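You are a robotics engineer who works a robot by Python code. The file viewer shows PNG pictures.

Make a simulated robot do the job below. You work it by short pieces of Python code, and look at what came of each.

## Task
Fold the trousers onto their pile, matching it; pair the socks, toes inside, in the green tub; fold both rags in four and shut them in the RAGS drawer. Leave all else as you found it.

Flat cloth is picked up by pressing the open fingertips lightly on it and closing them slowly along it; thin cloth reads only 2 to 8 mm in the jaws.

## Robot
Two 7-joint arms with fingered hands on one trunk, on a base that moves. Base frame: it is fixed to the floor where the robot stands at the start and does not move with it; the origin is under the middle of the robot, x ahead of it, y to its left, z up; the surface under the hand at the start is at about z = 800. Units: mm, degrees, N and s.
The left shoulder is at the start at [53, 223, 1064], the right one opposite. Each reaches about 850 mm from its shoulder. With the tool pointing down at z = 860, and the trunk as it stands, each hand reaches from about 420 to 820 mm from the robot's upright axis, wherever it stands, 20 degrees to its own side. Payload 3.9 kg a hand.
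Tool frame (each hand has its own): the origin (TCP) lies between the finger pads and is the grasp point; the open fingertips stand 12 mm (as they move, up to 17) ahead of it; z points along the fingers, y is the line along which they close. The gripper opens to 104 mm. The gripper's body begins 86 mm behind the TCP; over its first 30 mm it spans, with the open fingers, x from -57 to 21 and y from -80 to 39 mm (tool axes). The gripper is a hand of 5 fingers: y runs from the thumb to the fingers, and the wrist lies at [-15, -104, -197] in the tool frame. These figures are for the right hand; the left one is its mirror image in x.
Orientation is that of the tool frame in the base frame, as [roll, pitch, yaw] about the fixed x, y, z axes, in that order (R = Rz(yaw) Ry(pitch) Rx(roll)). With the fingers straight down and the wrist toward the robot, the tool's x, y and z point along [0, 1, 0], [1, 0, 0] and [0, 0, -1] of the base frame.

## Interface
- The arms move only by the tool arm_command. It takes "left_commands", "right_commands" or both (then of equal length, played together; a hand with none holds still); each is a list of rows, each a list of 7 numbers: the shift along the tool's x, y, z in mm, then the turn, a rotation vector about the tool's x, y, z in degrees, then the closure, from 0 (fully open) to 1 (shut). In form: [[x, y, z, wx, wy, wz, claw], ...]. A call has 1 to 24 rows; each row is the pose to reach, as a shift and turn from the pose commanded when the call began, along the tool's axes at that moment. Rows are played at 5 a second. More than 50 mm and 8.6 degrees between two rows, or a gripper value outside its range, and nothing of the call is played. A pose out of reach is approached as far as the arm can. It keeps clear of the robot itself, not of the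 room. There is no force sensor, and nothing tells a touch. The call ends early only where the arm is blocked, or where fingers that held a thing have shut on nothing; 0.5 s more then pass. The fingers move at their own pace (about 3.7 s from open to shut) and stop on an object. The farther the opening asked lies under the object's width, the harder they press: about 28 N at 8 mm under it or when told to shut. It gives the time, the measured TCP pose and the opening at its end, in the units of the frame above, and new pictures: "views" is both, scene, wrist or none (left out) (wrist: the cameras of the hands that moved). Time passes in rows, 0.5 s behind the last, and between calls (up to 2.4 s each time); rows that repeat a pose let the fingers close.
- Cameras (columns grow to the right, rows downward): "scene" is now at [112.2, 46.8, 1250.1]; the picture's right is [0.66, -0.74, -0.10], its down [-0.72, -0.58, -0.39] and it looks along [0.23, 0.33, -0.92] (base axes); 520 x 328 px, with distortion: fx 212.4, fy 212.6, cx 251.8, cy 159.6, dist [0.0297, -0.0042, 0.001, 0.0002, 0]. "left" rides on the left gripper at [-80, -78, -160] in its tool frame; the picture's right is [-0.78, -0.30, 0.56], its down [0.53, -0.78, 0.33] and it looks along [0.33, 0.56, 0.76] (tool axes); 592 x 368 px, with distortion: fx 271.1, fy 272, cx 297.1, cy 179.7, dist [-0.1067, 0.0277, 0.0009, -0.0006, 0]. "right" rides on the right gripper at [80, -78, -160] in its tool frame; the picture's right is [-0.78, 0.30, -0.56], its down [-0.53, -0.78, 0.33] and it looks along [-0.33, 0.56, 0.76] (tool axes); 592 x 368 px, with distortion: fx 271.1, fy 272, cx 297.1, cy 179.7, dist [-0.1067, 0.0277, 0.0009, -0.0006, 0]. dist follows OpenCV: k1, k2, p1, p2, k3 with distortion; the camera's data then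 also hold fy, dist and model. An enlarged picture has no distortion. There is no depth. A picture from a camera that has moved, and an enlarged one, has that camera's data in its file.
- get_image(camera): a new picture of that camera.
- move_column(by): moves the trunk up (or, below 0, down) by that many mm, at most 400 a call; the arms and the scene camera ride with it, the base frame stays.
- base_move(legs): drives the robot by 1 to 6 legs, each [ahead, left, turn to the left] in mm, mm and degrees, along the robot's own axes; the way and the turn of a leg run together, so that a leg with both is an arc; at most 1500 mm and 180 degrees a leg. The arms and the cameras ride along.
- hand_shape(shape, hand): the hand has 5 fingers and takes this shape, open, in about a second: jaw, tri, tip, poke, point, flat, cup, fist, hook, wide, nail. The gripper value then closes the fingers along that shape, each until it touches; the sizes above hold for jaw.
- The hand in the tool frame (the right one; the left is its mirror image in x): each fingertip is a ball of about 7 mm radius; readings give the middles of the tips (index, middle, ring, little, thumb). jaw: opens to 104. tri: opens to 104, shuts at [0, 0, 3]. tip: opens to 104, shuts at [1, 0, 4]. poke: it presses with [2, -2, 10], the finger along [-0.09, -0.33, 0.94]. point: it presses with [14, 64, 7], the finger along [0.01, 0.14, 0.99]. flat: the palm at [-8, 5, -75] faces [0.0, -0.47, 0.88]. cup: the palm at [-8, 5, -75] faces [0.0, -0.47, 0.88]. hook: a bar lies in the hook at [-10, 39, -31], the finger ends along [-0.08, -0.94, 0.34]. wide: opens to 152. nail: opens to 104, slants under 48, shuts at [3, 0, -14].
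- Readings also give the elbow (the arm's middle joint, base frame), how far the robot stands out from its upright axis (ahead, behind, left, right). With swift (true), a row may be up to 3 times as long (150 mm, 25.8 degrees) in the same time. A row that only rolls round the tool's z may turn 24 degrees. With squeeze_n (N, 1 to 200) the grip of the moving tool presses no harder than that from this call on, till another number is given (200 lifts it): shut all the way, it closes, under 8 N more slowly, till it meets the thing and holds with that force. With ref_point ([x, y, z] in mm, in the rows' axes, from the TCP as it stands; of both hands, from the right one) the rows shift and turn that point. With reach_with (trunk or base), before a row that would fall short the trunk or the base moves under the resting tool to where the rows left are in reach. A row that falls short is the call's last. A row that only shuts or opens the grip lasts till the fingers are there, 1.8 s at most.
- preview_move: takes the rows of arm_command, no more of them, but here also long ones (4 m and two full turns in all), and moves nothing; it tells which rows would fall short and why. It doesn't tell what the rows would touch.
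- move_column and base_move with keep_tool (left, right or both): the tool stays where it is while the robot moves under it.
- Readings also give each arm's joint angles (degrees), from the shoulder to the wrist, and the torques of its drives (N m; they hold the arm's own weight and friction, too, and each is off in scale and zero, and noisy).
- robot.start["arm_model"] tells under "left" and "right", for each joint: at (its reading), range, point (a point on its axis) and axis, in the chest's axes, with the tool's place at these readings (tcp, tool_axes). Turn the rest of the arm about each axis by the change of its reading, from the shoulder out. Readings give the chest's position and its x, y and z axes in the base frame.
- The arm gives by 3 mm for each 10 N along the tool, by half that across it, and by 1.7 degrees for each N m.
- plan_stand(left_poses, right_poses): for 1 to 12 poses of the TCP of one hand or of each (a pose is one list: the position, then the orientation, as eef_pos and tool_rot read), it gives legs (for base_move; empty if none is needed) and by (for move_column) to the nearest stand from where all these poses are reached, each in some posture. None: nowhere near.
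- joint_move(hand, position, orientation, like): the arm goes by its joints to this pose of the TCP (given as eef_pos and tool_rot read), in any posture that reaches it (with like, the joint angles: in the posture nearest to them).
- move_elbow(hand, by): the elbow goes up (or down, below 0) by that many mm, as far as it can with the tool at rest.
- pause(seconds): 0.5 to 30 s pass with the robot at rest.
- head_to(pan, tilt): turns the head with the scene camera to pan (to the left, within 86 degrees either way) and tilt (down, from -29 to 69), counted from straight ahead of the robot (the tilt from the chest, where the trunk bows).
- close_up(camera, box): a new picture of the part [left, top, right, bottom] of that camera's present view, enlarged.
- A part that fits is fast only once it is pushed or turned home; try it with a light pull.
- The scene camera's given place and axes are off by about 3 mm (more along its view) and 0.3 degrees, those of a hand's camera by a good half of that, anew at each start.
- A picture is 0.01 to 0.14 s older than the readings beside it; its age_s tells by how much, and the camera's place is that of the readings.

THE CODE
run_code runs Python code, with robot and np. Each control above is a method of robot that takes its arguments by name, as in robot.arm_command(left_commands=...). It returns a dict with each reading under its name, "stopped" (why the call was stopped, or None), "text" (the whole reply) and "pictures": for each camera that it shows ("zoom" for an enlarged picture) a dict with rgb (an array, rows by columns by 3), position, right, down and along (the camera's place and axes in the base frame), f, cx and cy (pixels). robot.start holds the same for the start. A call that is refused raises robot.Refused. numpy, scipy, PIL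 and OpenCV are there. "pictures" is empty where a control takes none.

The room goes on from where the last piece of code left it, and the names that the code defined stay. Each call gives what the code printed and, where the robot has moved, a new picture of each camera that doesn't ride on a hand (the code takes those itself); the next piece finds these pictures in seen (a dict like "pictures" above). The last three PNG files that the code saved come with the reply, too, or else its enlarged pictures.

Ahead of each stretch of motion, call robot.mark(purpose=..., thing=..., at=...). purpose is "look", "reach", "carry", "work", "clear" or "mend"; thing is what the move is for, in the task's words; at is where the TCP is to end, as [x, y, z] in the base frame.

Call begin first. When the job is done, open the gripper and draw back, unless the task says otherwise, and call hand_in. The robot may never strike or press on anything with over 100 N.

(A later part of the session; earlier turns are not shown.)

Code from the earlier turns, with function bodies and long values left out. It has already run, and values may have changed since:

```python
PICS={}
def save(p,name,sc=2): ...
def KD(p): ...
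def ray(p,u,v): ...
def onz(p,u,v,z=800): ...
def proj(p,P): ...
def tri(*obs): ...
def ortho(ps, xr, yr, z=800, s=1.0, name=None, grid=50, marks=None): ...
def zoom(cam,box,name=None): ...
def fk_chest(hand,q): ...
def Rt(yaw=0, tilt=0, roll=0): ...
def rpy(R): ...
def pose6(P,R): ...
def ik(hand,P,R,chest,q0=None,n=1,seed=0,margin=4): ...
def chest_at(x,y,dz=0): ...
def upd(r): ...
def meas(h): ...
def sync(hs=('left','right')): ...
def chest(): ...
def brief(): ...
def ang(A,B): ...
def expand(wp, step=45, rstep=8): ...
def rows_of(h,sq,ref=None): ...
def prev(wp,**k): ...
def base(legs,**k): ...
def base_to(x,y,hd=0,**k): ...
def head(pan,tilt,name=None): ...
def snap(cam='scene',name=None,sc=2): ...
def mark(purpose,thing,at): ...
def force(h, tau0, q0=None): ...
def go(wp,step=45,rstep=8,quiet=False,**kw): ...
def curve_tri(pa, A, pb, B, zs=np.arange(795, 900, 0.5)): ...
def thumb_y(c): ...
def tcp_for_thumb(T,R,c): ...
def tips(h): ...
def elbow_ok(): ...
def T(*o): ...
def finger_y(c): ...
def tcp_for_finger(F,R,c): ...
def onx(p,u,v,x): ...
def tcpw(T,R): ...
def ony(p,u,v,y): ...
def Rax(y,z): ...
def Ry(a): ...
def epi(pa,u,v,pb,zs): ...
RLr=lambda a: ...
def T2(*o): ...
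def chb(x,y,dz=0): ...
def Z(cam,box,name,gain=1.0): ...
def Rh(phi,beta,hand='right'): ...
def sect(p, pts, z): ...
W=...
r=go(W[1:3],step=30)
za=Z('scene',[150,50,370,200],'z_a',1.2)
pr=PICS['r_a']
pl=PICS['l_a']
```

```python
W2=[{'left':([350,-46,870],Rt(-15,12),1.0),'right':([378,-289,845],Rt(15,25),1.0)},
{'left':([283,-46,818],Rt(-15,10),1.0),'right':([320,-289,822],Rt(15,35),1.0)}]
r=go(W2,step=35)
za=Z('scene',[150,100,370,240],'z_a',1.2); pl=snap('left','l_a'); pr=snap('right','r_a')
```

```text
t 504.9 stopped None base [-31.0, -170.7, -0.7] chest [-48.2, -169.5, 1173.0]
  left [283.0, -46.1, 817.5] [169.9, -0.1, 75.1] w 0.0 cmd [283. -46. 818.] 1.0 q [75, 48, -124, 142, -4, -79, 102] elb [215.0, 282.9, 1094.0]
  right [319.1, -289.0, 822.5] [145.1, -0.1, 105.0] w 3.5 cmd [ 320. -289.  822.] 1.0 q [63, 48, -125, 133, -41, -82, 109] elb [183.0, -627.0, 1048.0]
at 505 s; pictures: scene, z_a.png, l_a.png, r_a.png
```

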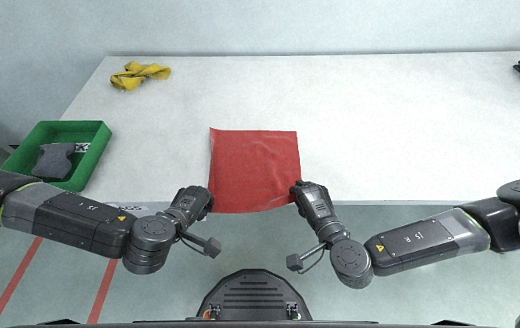

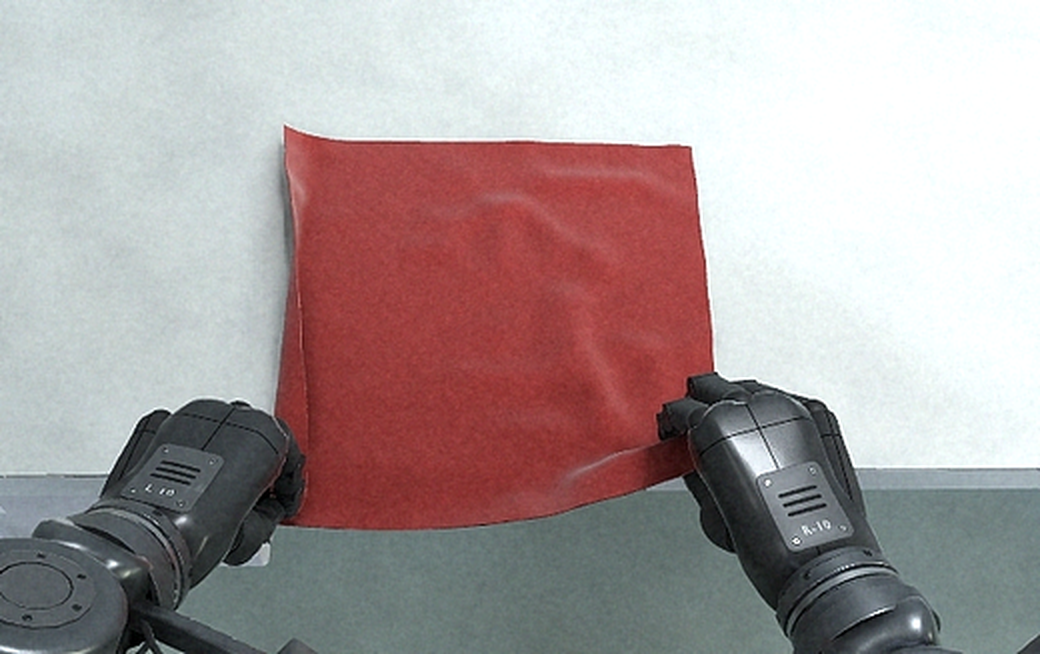

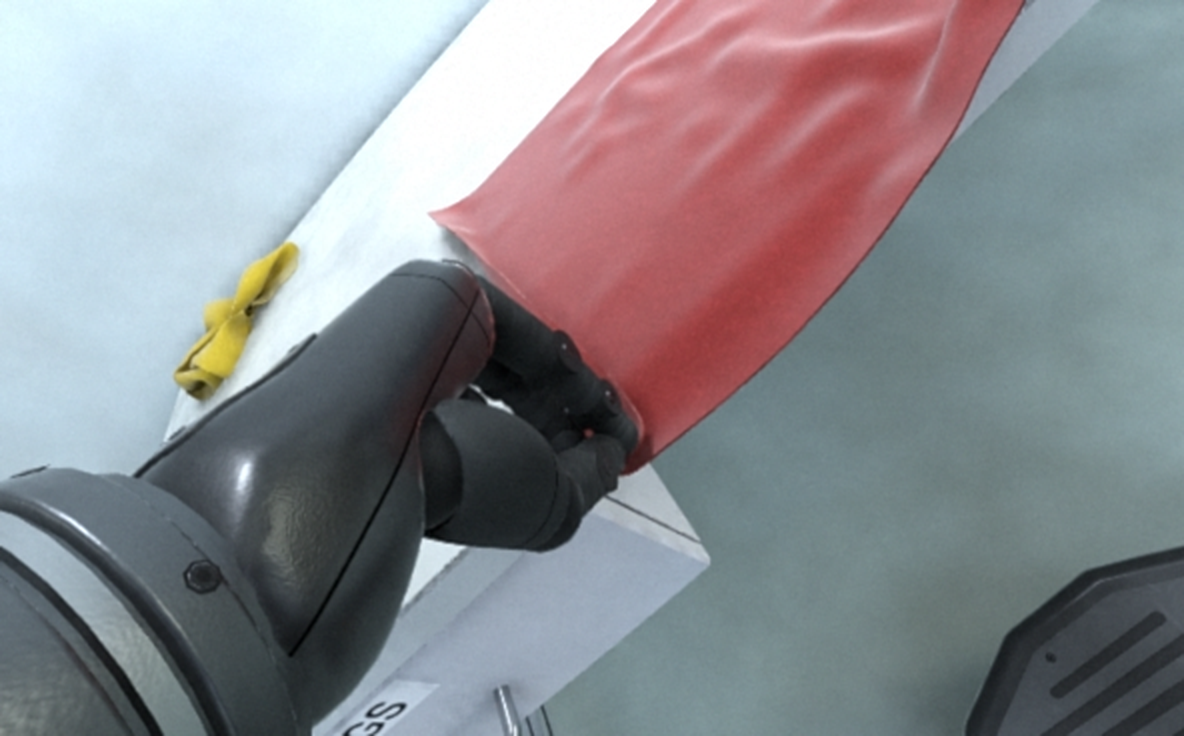

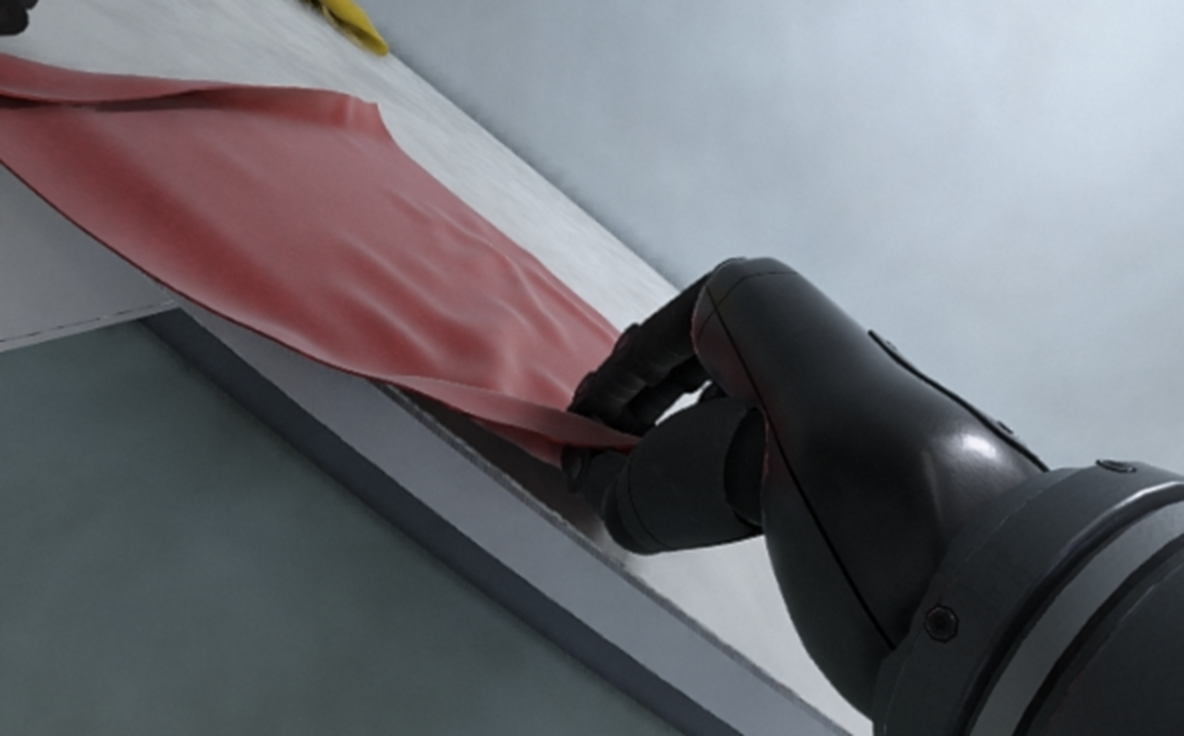

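```python
mark('mend','red rag',[245,-25,825])
W=[{'left':([280,-42,822],Rt(-15,12),0.7),'n':4},{'left':([245,-25,830],Rt(-20,35),0.55),'n':4}]
r=prev(W); print(r['text'][:100])
r=go(W)
za=Z('scene',[150,100,370,240],'z_a',1.2); pl=snap('left','l_a'); pr=snap('right','r_a')
```

```text
8 rows: every row is in reach
left fingertips at the last pose, as now bent (base frame): [[251.0, -34.0, 831.0], [256.0, -17.0, 830.0], [255.0, -1.0, 830.0], [255.0, 15.0, 841.0], [246.0, -26.0, 831.0]]
every row is in reach
left fingertips at the last pose, as now bent (base frame): [[251.0, -34.0, 83
t 507.2 stopped None base [-31.0, -170.8, -0.7] chest [-48.7, -169.3, 1173.0]
  left [244.7, -25.9, 829.2] [145.0, 0.1, 69.8] w 45.8 cmd [245. -25. 830.] 0.55 q [49, 62, -124, 141, -59, -76, 106] elb [112.0, 332.0, 1047.0]
  right [318.7, -288.8, 822.7] [145.0, -0.1, 105.1] w 3.5 cmd [ 320. -289.  822.] 1.0 q [63, 48, -125, 133, -41, -82, 109] elb [183.0, -627.0, 1048.0]
at 507 s; pictures: scene, z_a.png, l_a.png, r_a.png
```

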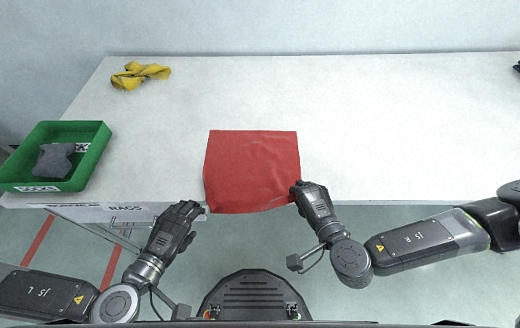

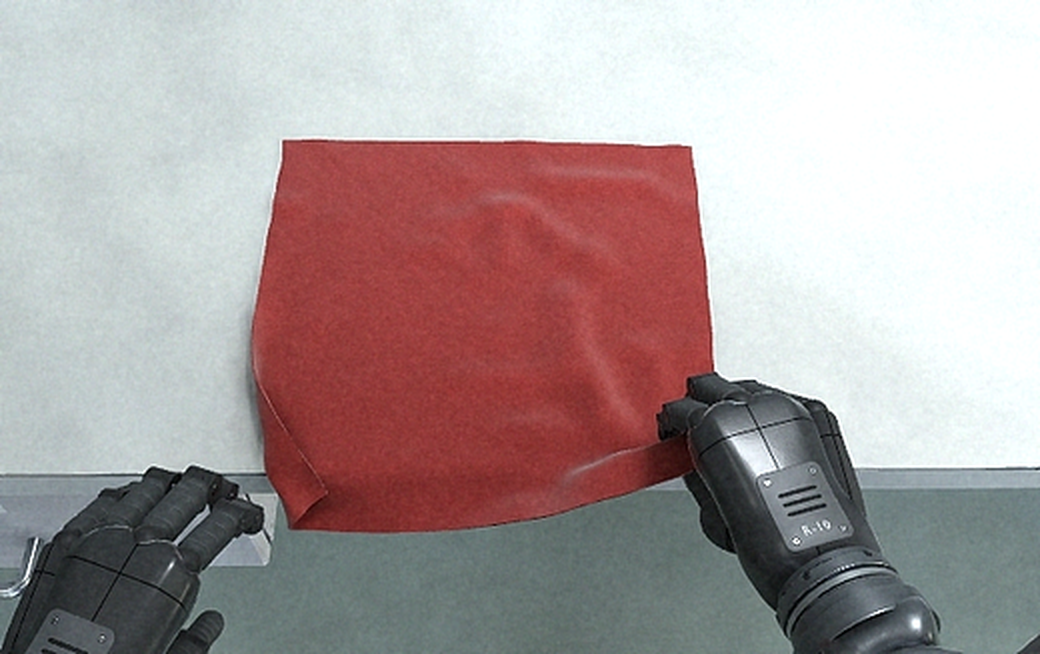

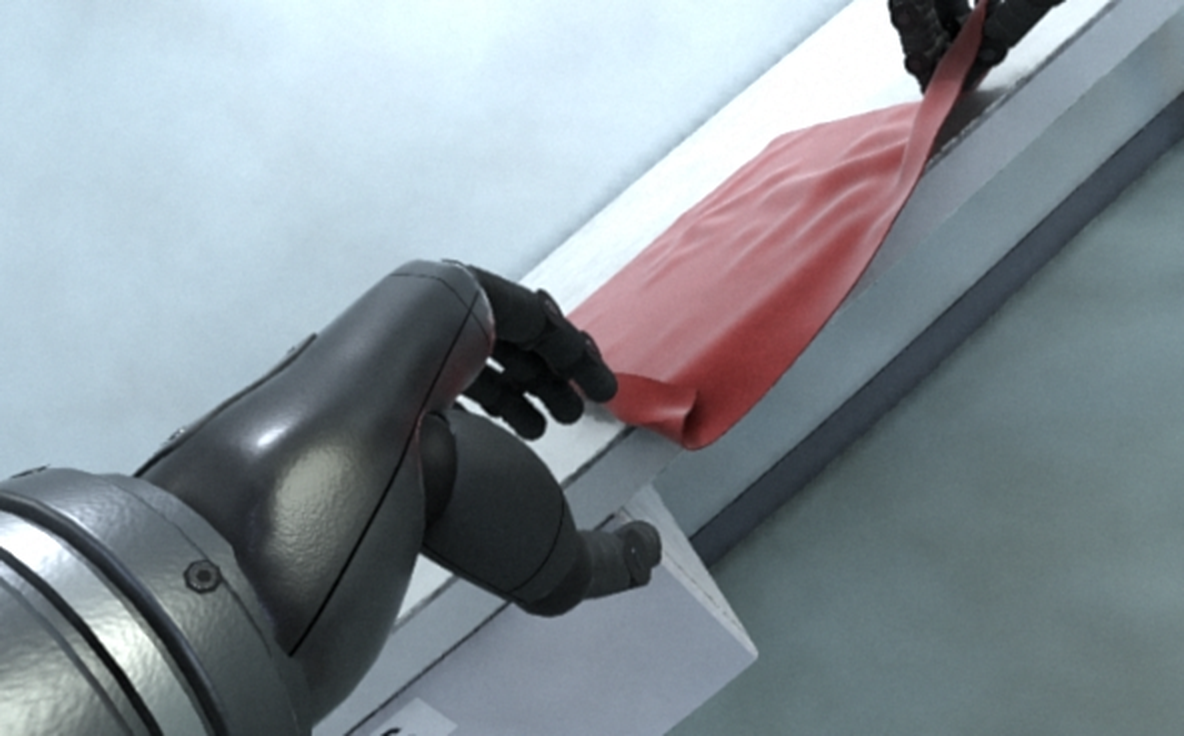

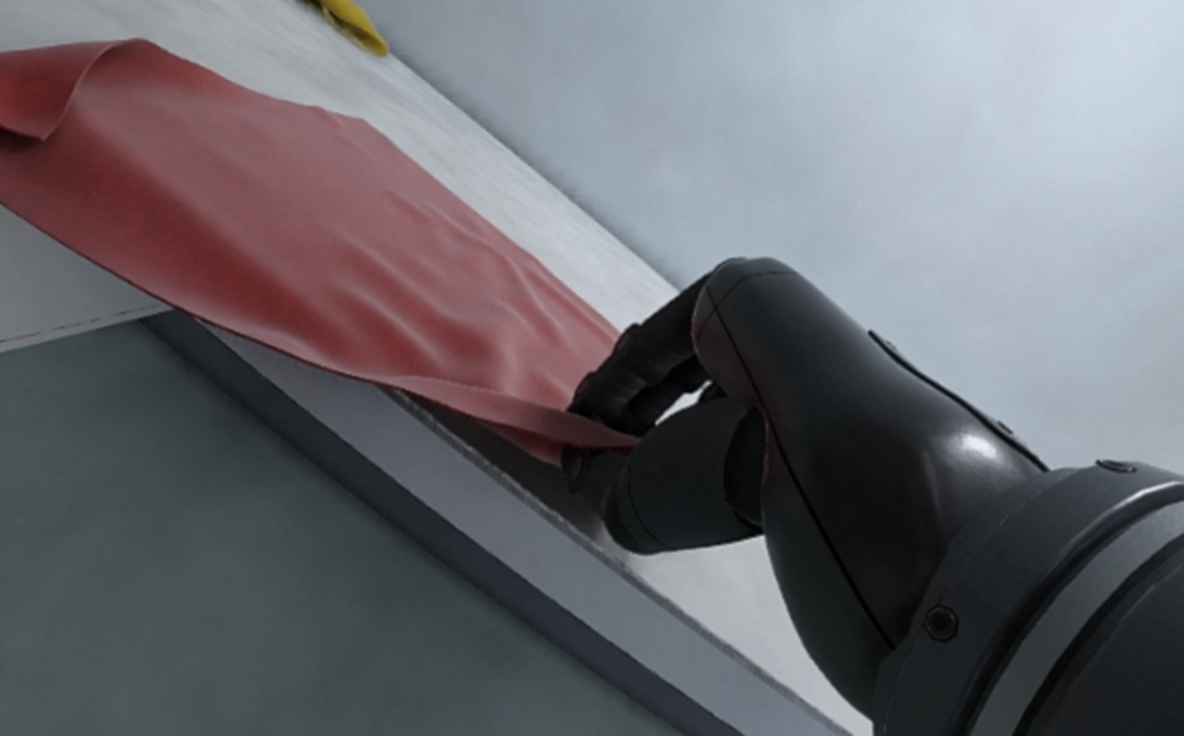

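```python
pr=PICS['r_a']; pl=PICS['l_a']
print('tip',T2((za,327,494),(pl,697,388),(pr,43,139)))
print('near end',T2((za,295,529),(pl,695,449)))
print('far end',T2((za,254,345),(pr,138,39)))
zb=Z('left',[290,170,380,240],'z_b',1.3); zc=Z('scene',[190,165,250,220],'z_c',1.4)
o=ortho([za],(230,640),(-380,30),z=802,s=2.2,name='o_r',grid=50)
```

```text
tip (array([306.7, -74.8, 794.6]), [2.2, 1.2, 1.6])
near end (array([292. , -54.9, 778.9]), [1.4, 1.4])
far end (array([393.6, -18. , 815.3]), [10.9, 10.9])
at 507 s; pictures: z_b.png, z_c.png, o_r.png
```

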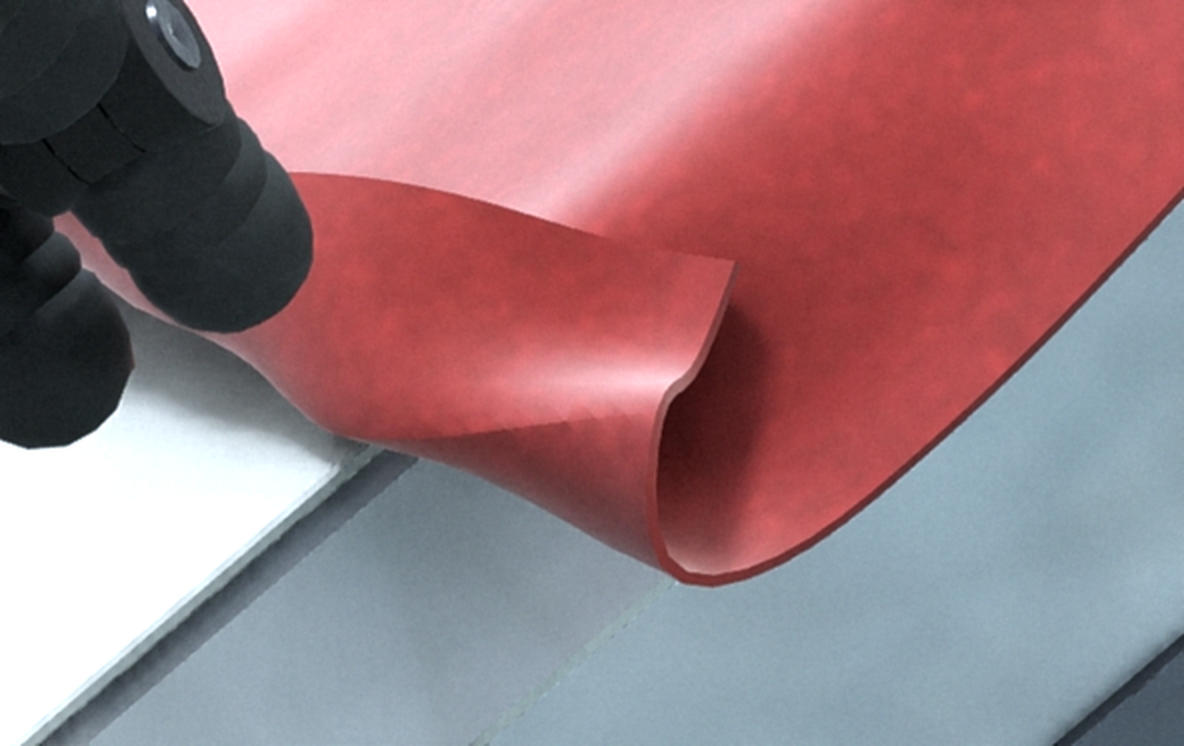

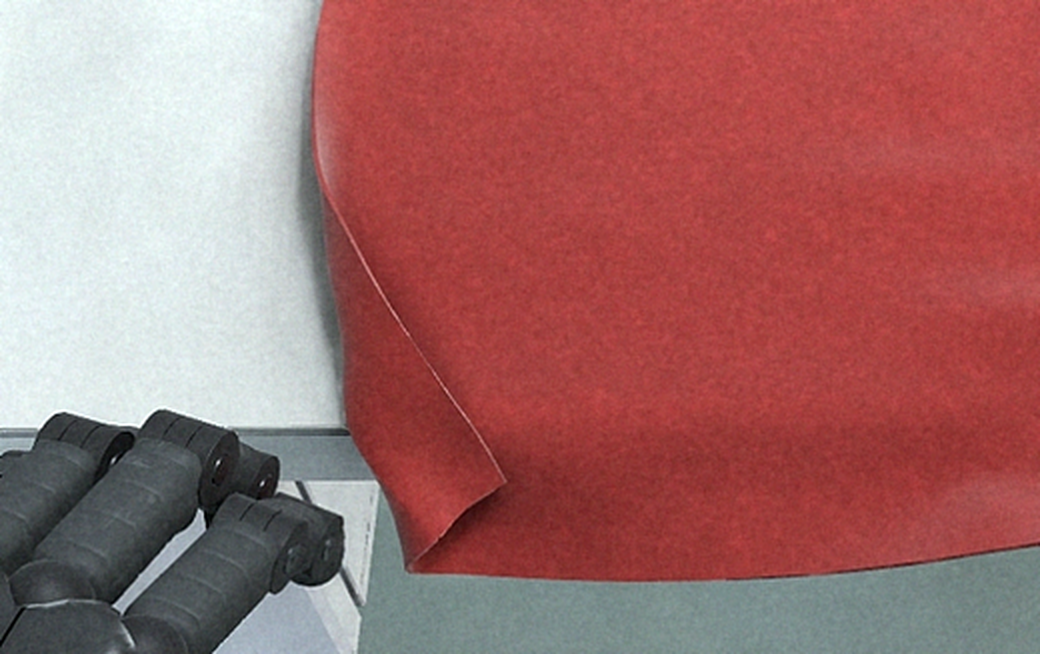

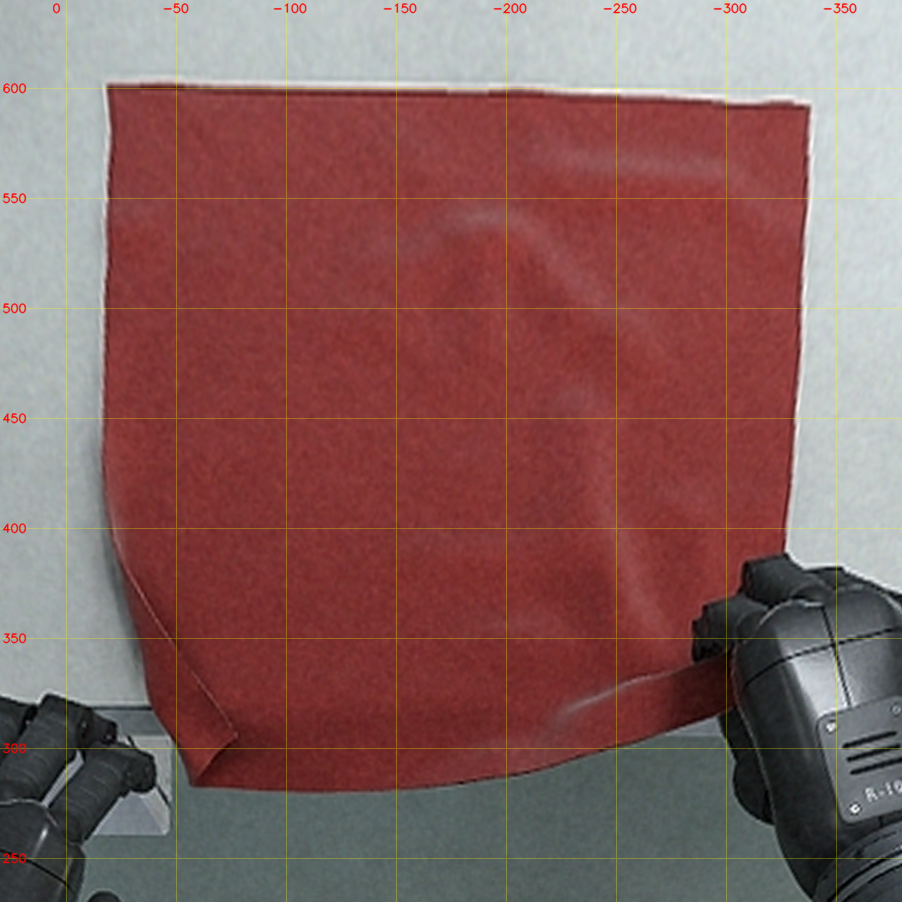

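```python
R=Rt(-15,50); c=0.5
def th(T_,R=R,c=c): return (tcp_for_thumb(np.array(T_,float),R,c),R,c)
W=[{'left':th([255,-85,765])},{'left':th([299,-98,764]),'n':2},{'left':th([299,-95,797]),'n':3}]
print([w['left'][0] for w in W])
r=prev(W); print(r['text'][:300])
mark('mend','red rag',W[-1]['left'][0].round().tolist())
if 'every row' in r['text']:
    r=go(W); print(tips('left'))
    zb=Z('left',[260,130,420,290],'z_b',1.3); zc=Z('scene',[185,155,265,225],'z_c',1.4); pr=snap('right','r_a')
```

```text
[array([273.9, -90.1, 793. ]), array([ 317.9, -103.1,  792. ]), array([ 317.9, -100.1,  825. ])]
7 rows: every row is in reach
left fingertips at the last pose, as now bent (base frame): [[338.0, -112.0, 845.0], [342.0, -96.0, 845.0], [344.0, -80.0, 848.0], [340.0, -62.0, 858.0], [301.0, -95.0, 799.0]]
every row is in reach
left fingertips at the last pose, as now bent (base frame): [[338.0, -112.0, 845.0], [342.0, -96.0, 845.0], [344.0, -80.0, 848.0], [340.0, -62.0, 858.0], [301.0, -95.0, 799.0]]
t 509.1 stopped None base [-31.0, -170.8, -0.7] chest [-48.7, -169.8, 1173.5]
  left [317.7, -101.0, 824.6] [129.8, -0.1, 75.0] w 51.1 cmd [ 317.9 -100.1  825. ] 0.5 q [44, 41, -114, 124, -62, -87, 106] elb [164.0, 250.0, 973.0]
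  right [318.9, -289.2, 822.6] [145.0, -0.2, 105.0] w 3.5 cmd [ 320. -289.  822.] 1.0 q [63, 48, -125, 133, -41, -82, 110] elb [183.0, -627.0, 1049.0]
[[ 338.6 -112.3  846.1]
 [ 344.3  -96.6  847.7]
 [ 345.3  -79.6  850. ]
 [ 341.1  -62.4  858.9]
 [ 298.7  -96.3  796.7]]
at 510 s; pictures: scene, z_b.png, z_c.png, r_a.png
```

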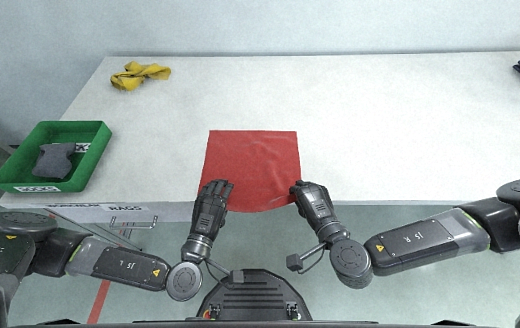

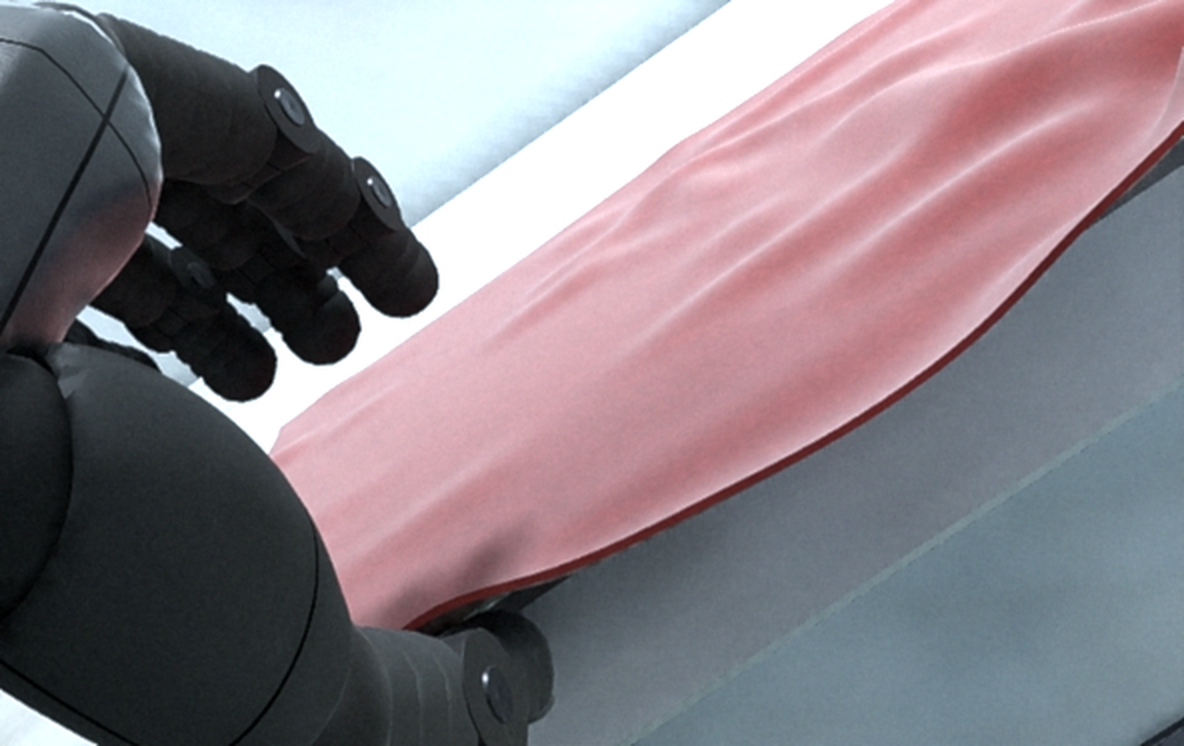

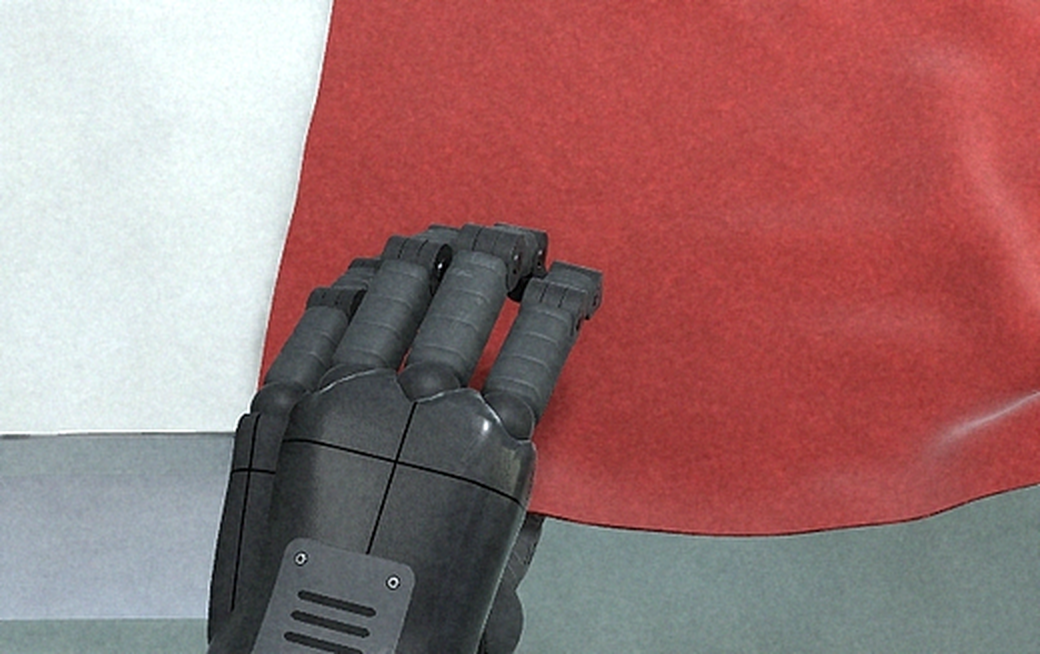

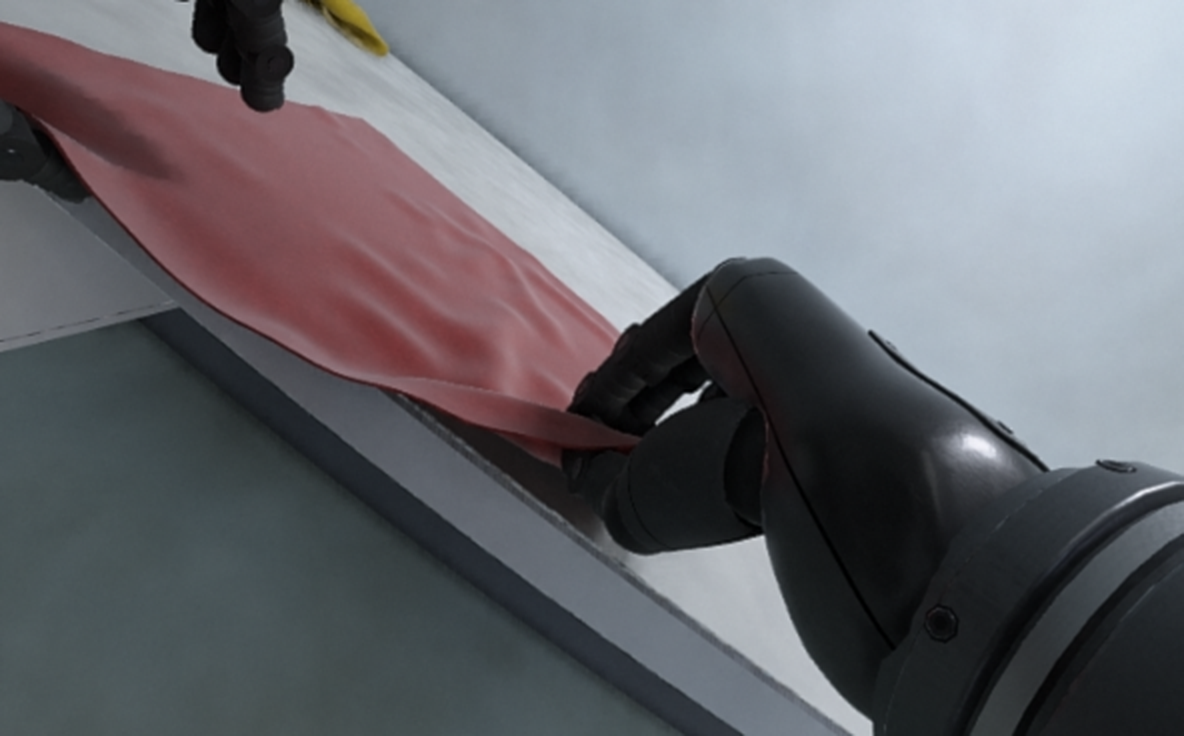

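```python
W=[{'left':th([300,-40,798],R,0.65),'n':4},{'left':th([304,-38,803],R,1.0),'n':7}]
r=go(W,squeeze_n=20); print(tips('left'))
zb=Z('left',[260,130,420,290],'z_b',1.3); za=Z('scene',[150,100,370,240],'z_a',1.2)
```

```text
t 512.3 stopped None base [-31.0, -170.7, -0.7] chest [-48.8, -169.4, 1173.4]
  left [306.2, -39.2, 811.1] [129.7, -0.1, 75.0] w 0.0 cmd [306.7 -38.7 811.1] 1.0 q [44, 51, -117, 124, -69, -84, 115] elb [135.0, 296.0, 1002.0]
  right [318.8, -289.0, 822.7] [145.0, -0.1, 105.0] w 3.5 cmd [ 320. -289.  822.] 1.0 q [63, 48, -125, 133, -41, -82, 110] elb [183.0, -627.0, 1049.0]
[[311.  -47.2 811.9]
 [315.7 -29.7 811.2]
 [315.1 -12.6 811. ]
 [309.2   4.2 820.4]
 [303.4 -37.6 800.7]]
at 513 s; pictures: scene, z_b.png, z_a.png
```

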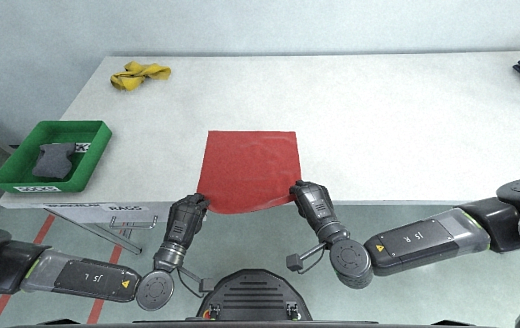

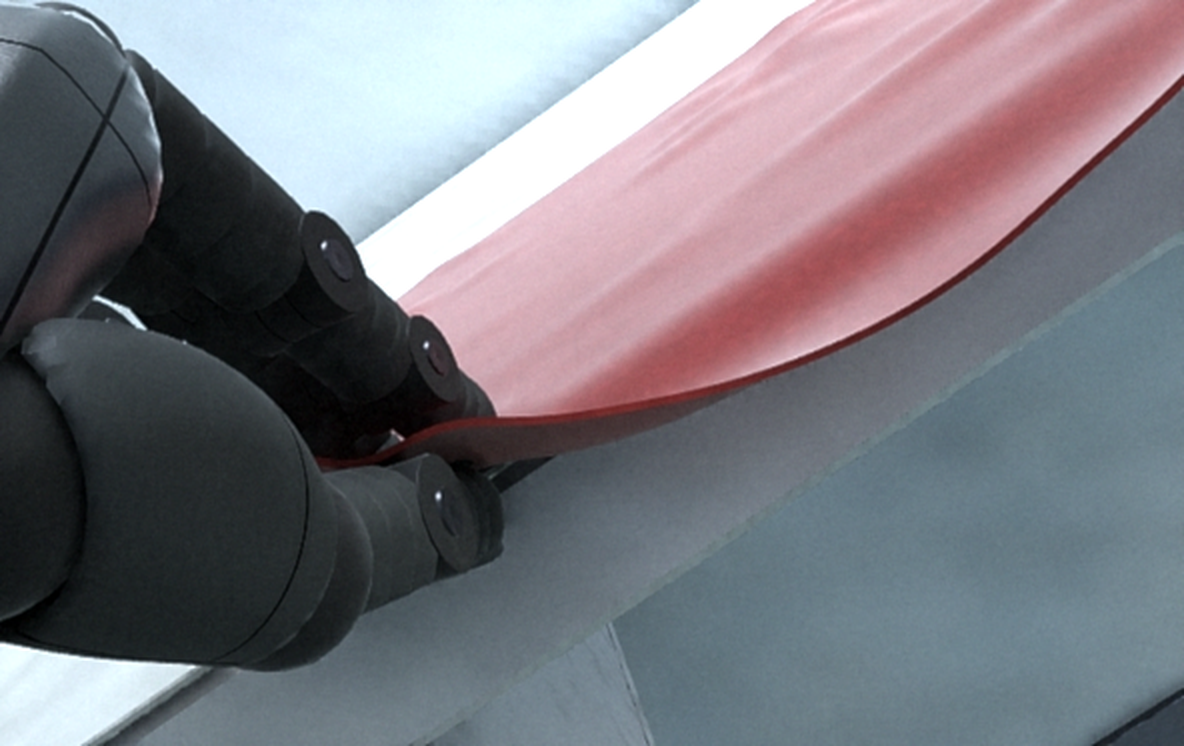

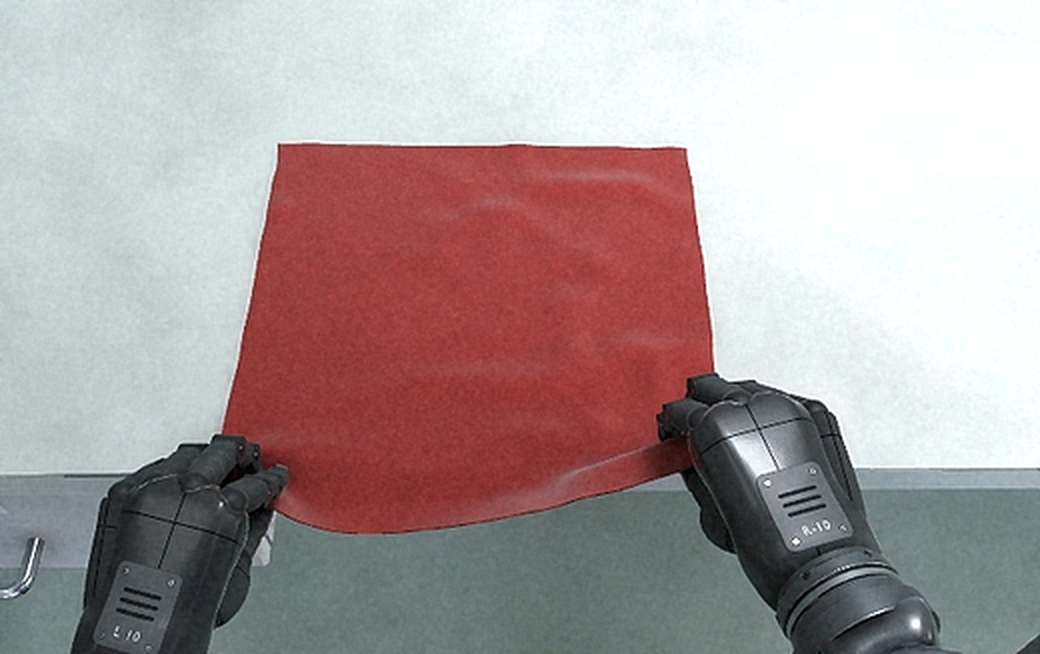

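```python
pl=snap('left','l_a'); pr=snap('right','r_a')
B=onz(za,278/2,144/2,802); C=onz(za,686/2,149/2,802)
print(B,C,[onz(za,u/2,v/2,802) for u,v in [(225,425),(250,290),(714,370),(703,260)]])
o=ortho([za],(230,640),(-380,30),z=802,s=2.2,name='o_r',grid=50)
zb=Z('right',[250,130,400,270],'z_b',1.8)
```

```text
[597.4 -16.1 802. ] [ 589.  -334.5  802. ] [array([352.5,  -9.2, 802. ]), array([457.9, -11.8, 802. ]), array([ 390. , -327.4,  802. ]), array([ 481. , -332.7,  802. ])]
at 513 s; pictures: r_a.png, o_r.png, z_b.png
```

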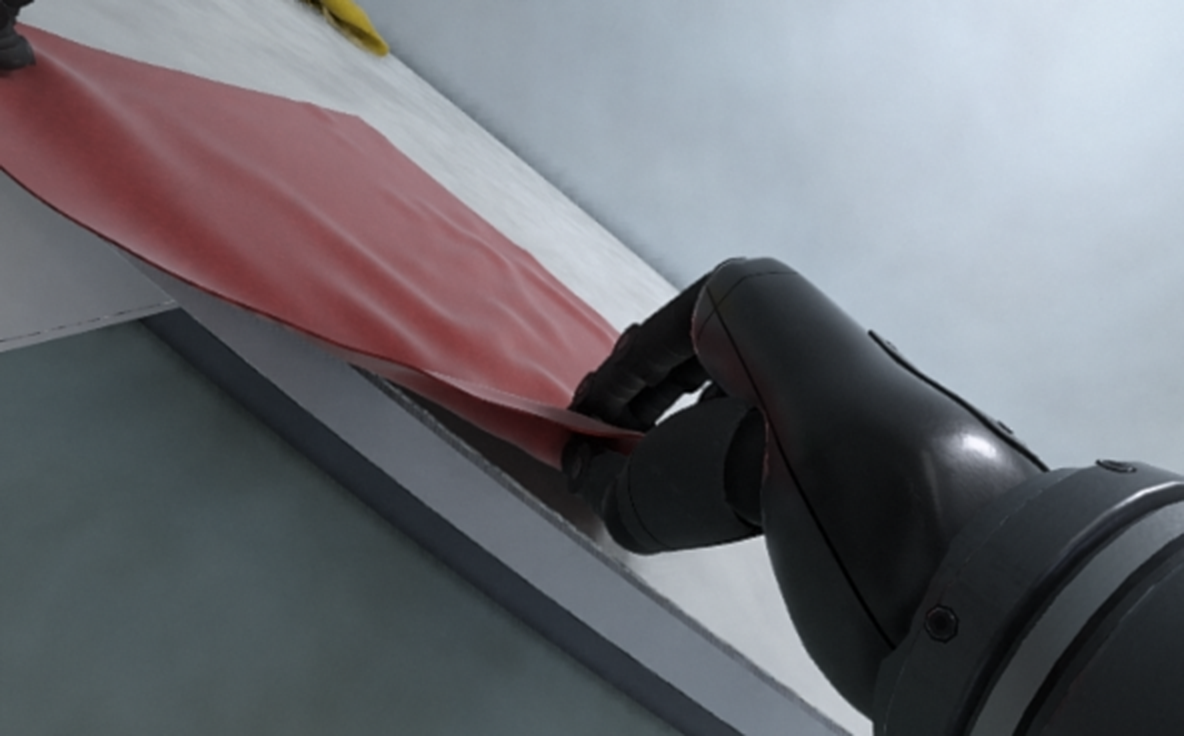

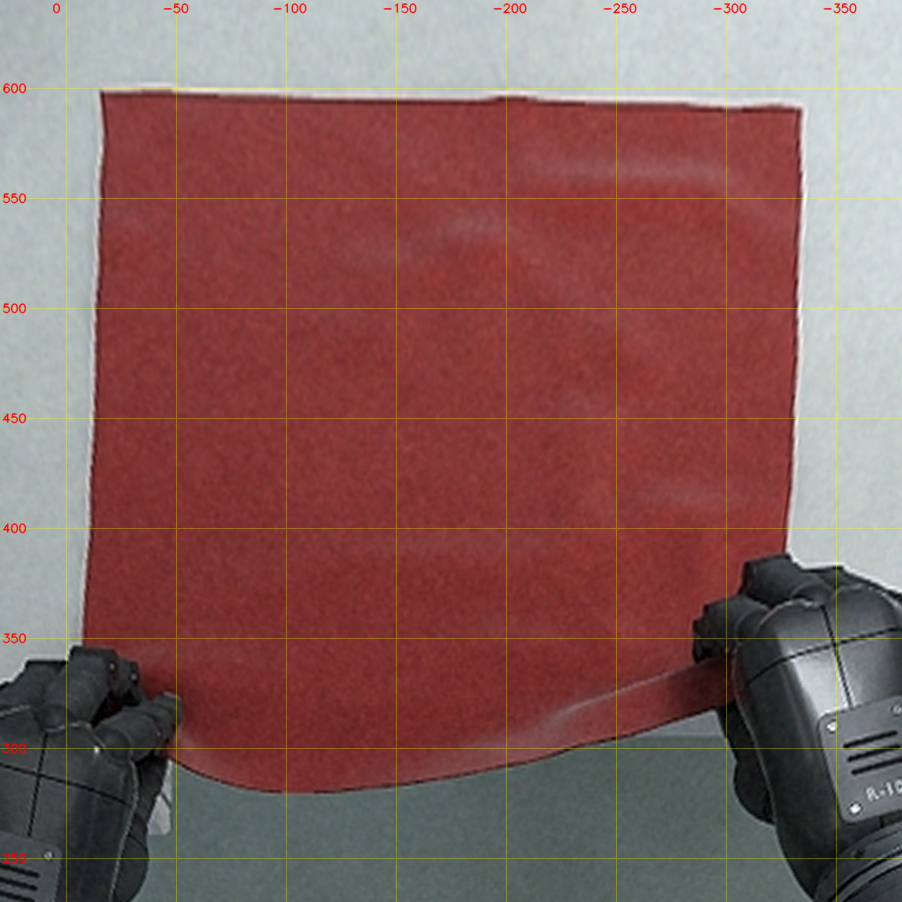

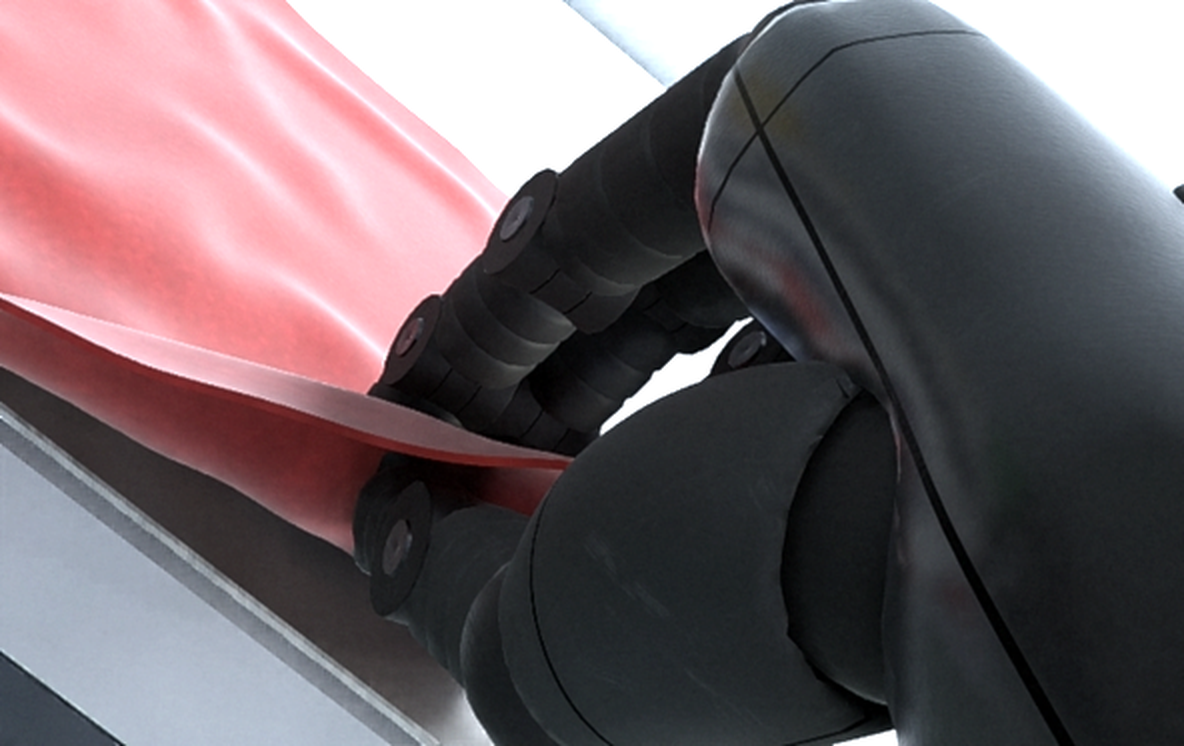

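```python
mark('work','red rag',[558,-47,822])
W=[{'left':([318,-40,860],Rt(-14,32),1.0),'right':([328,-294,858],Rt(14,26),1.0)},
{'left':([370,-42,905],Rt(-12,15),1.0),'right':([372,-301,893],Rt(12,12),1.0)},
{'left':([450,-44,915],Rt(-10,-5),1.0),'right':([440,-305,902],Rt(10,-5),1.0)},
{'left':([520,-46,875],Rt(-8,-20),1.0),'right':([500,-307,868],Rt(6,-20),1.0)},
{'left':([548,-47,835],Rt(-8,-28),1.0),'right':([526,-308,834],Rt(5,-28),1.0)}]
r=prev(W,step=30); print(r['text'][:60])
if 'every row' in r['text']:
    r=go(W,step=30)
    za=Z('scene',[170,100,340,200],'z_a',1.2); pl=snap('left','l_a'); pr=snap('right','r_a')
```

```text
14 rows: every row is in reach
left fingertips at the last pose, as now bent (base frame): [[548.0, -53.0, 830.0], [551.0, -36.0, 829.0], [550.0, -20.0, 834.0], [560.0, -6.0, 845.0], [537.0, -46.0, 836.0]]
right fingertips at the last pose, as now bent (base frame): [[533.0, -303.0, 826.0], [532.0, -318.0, 829.0], [532.0, -334.0, 833.0], [540.0, -350.0, 842.0], [526.0, -308.0, 835.0]]
every row is in reach
left fingertips at the last pose, as n
t 516.6 stopped None base [-31.0, -170.7, -0.7] chest [-46.0, -169.5, 1173.5]
  left [547.7, -48.1, 834.4] [-152.0, 0.2, 82.0] w 0.0 cmd [548. -47. 835.] 1.0 q [82, 19, -94, 57, 81, -71, 32] elb [306.0, 140.0, 1118.0]
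  right [525.1, -307.4, 834.4] [-152.2, 0.1, 95.1] w 3.5 cmd [ 526. -308.  834.] 1.0 q [89, 22, -107, 66, 89, -65, 40] elb [297.0, -502.0, 1150.0]
at 517 s; pictures: scene, z_a.png, l_a.png, r_a.png
```

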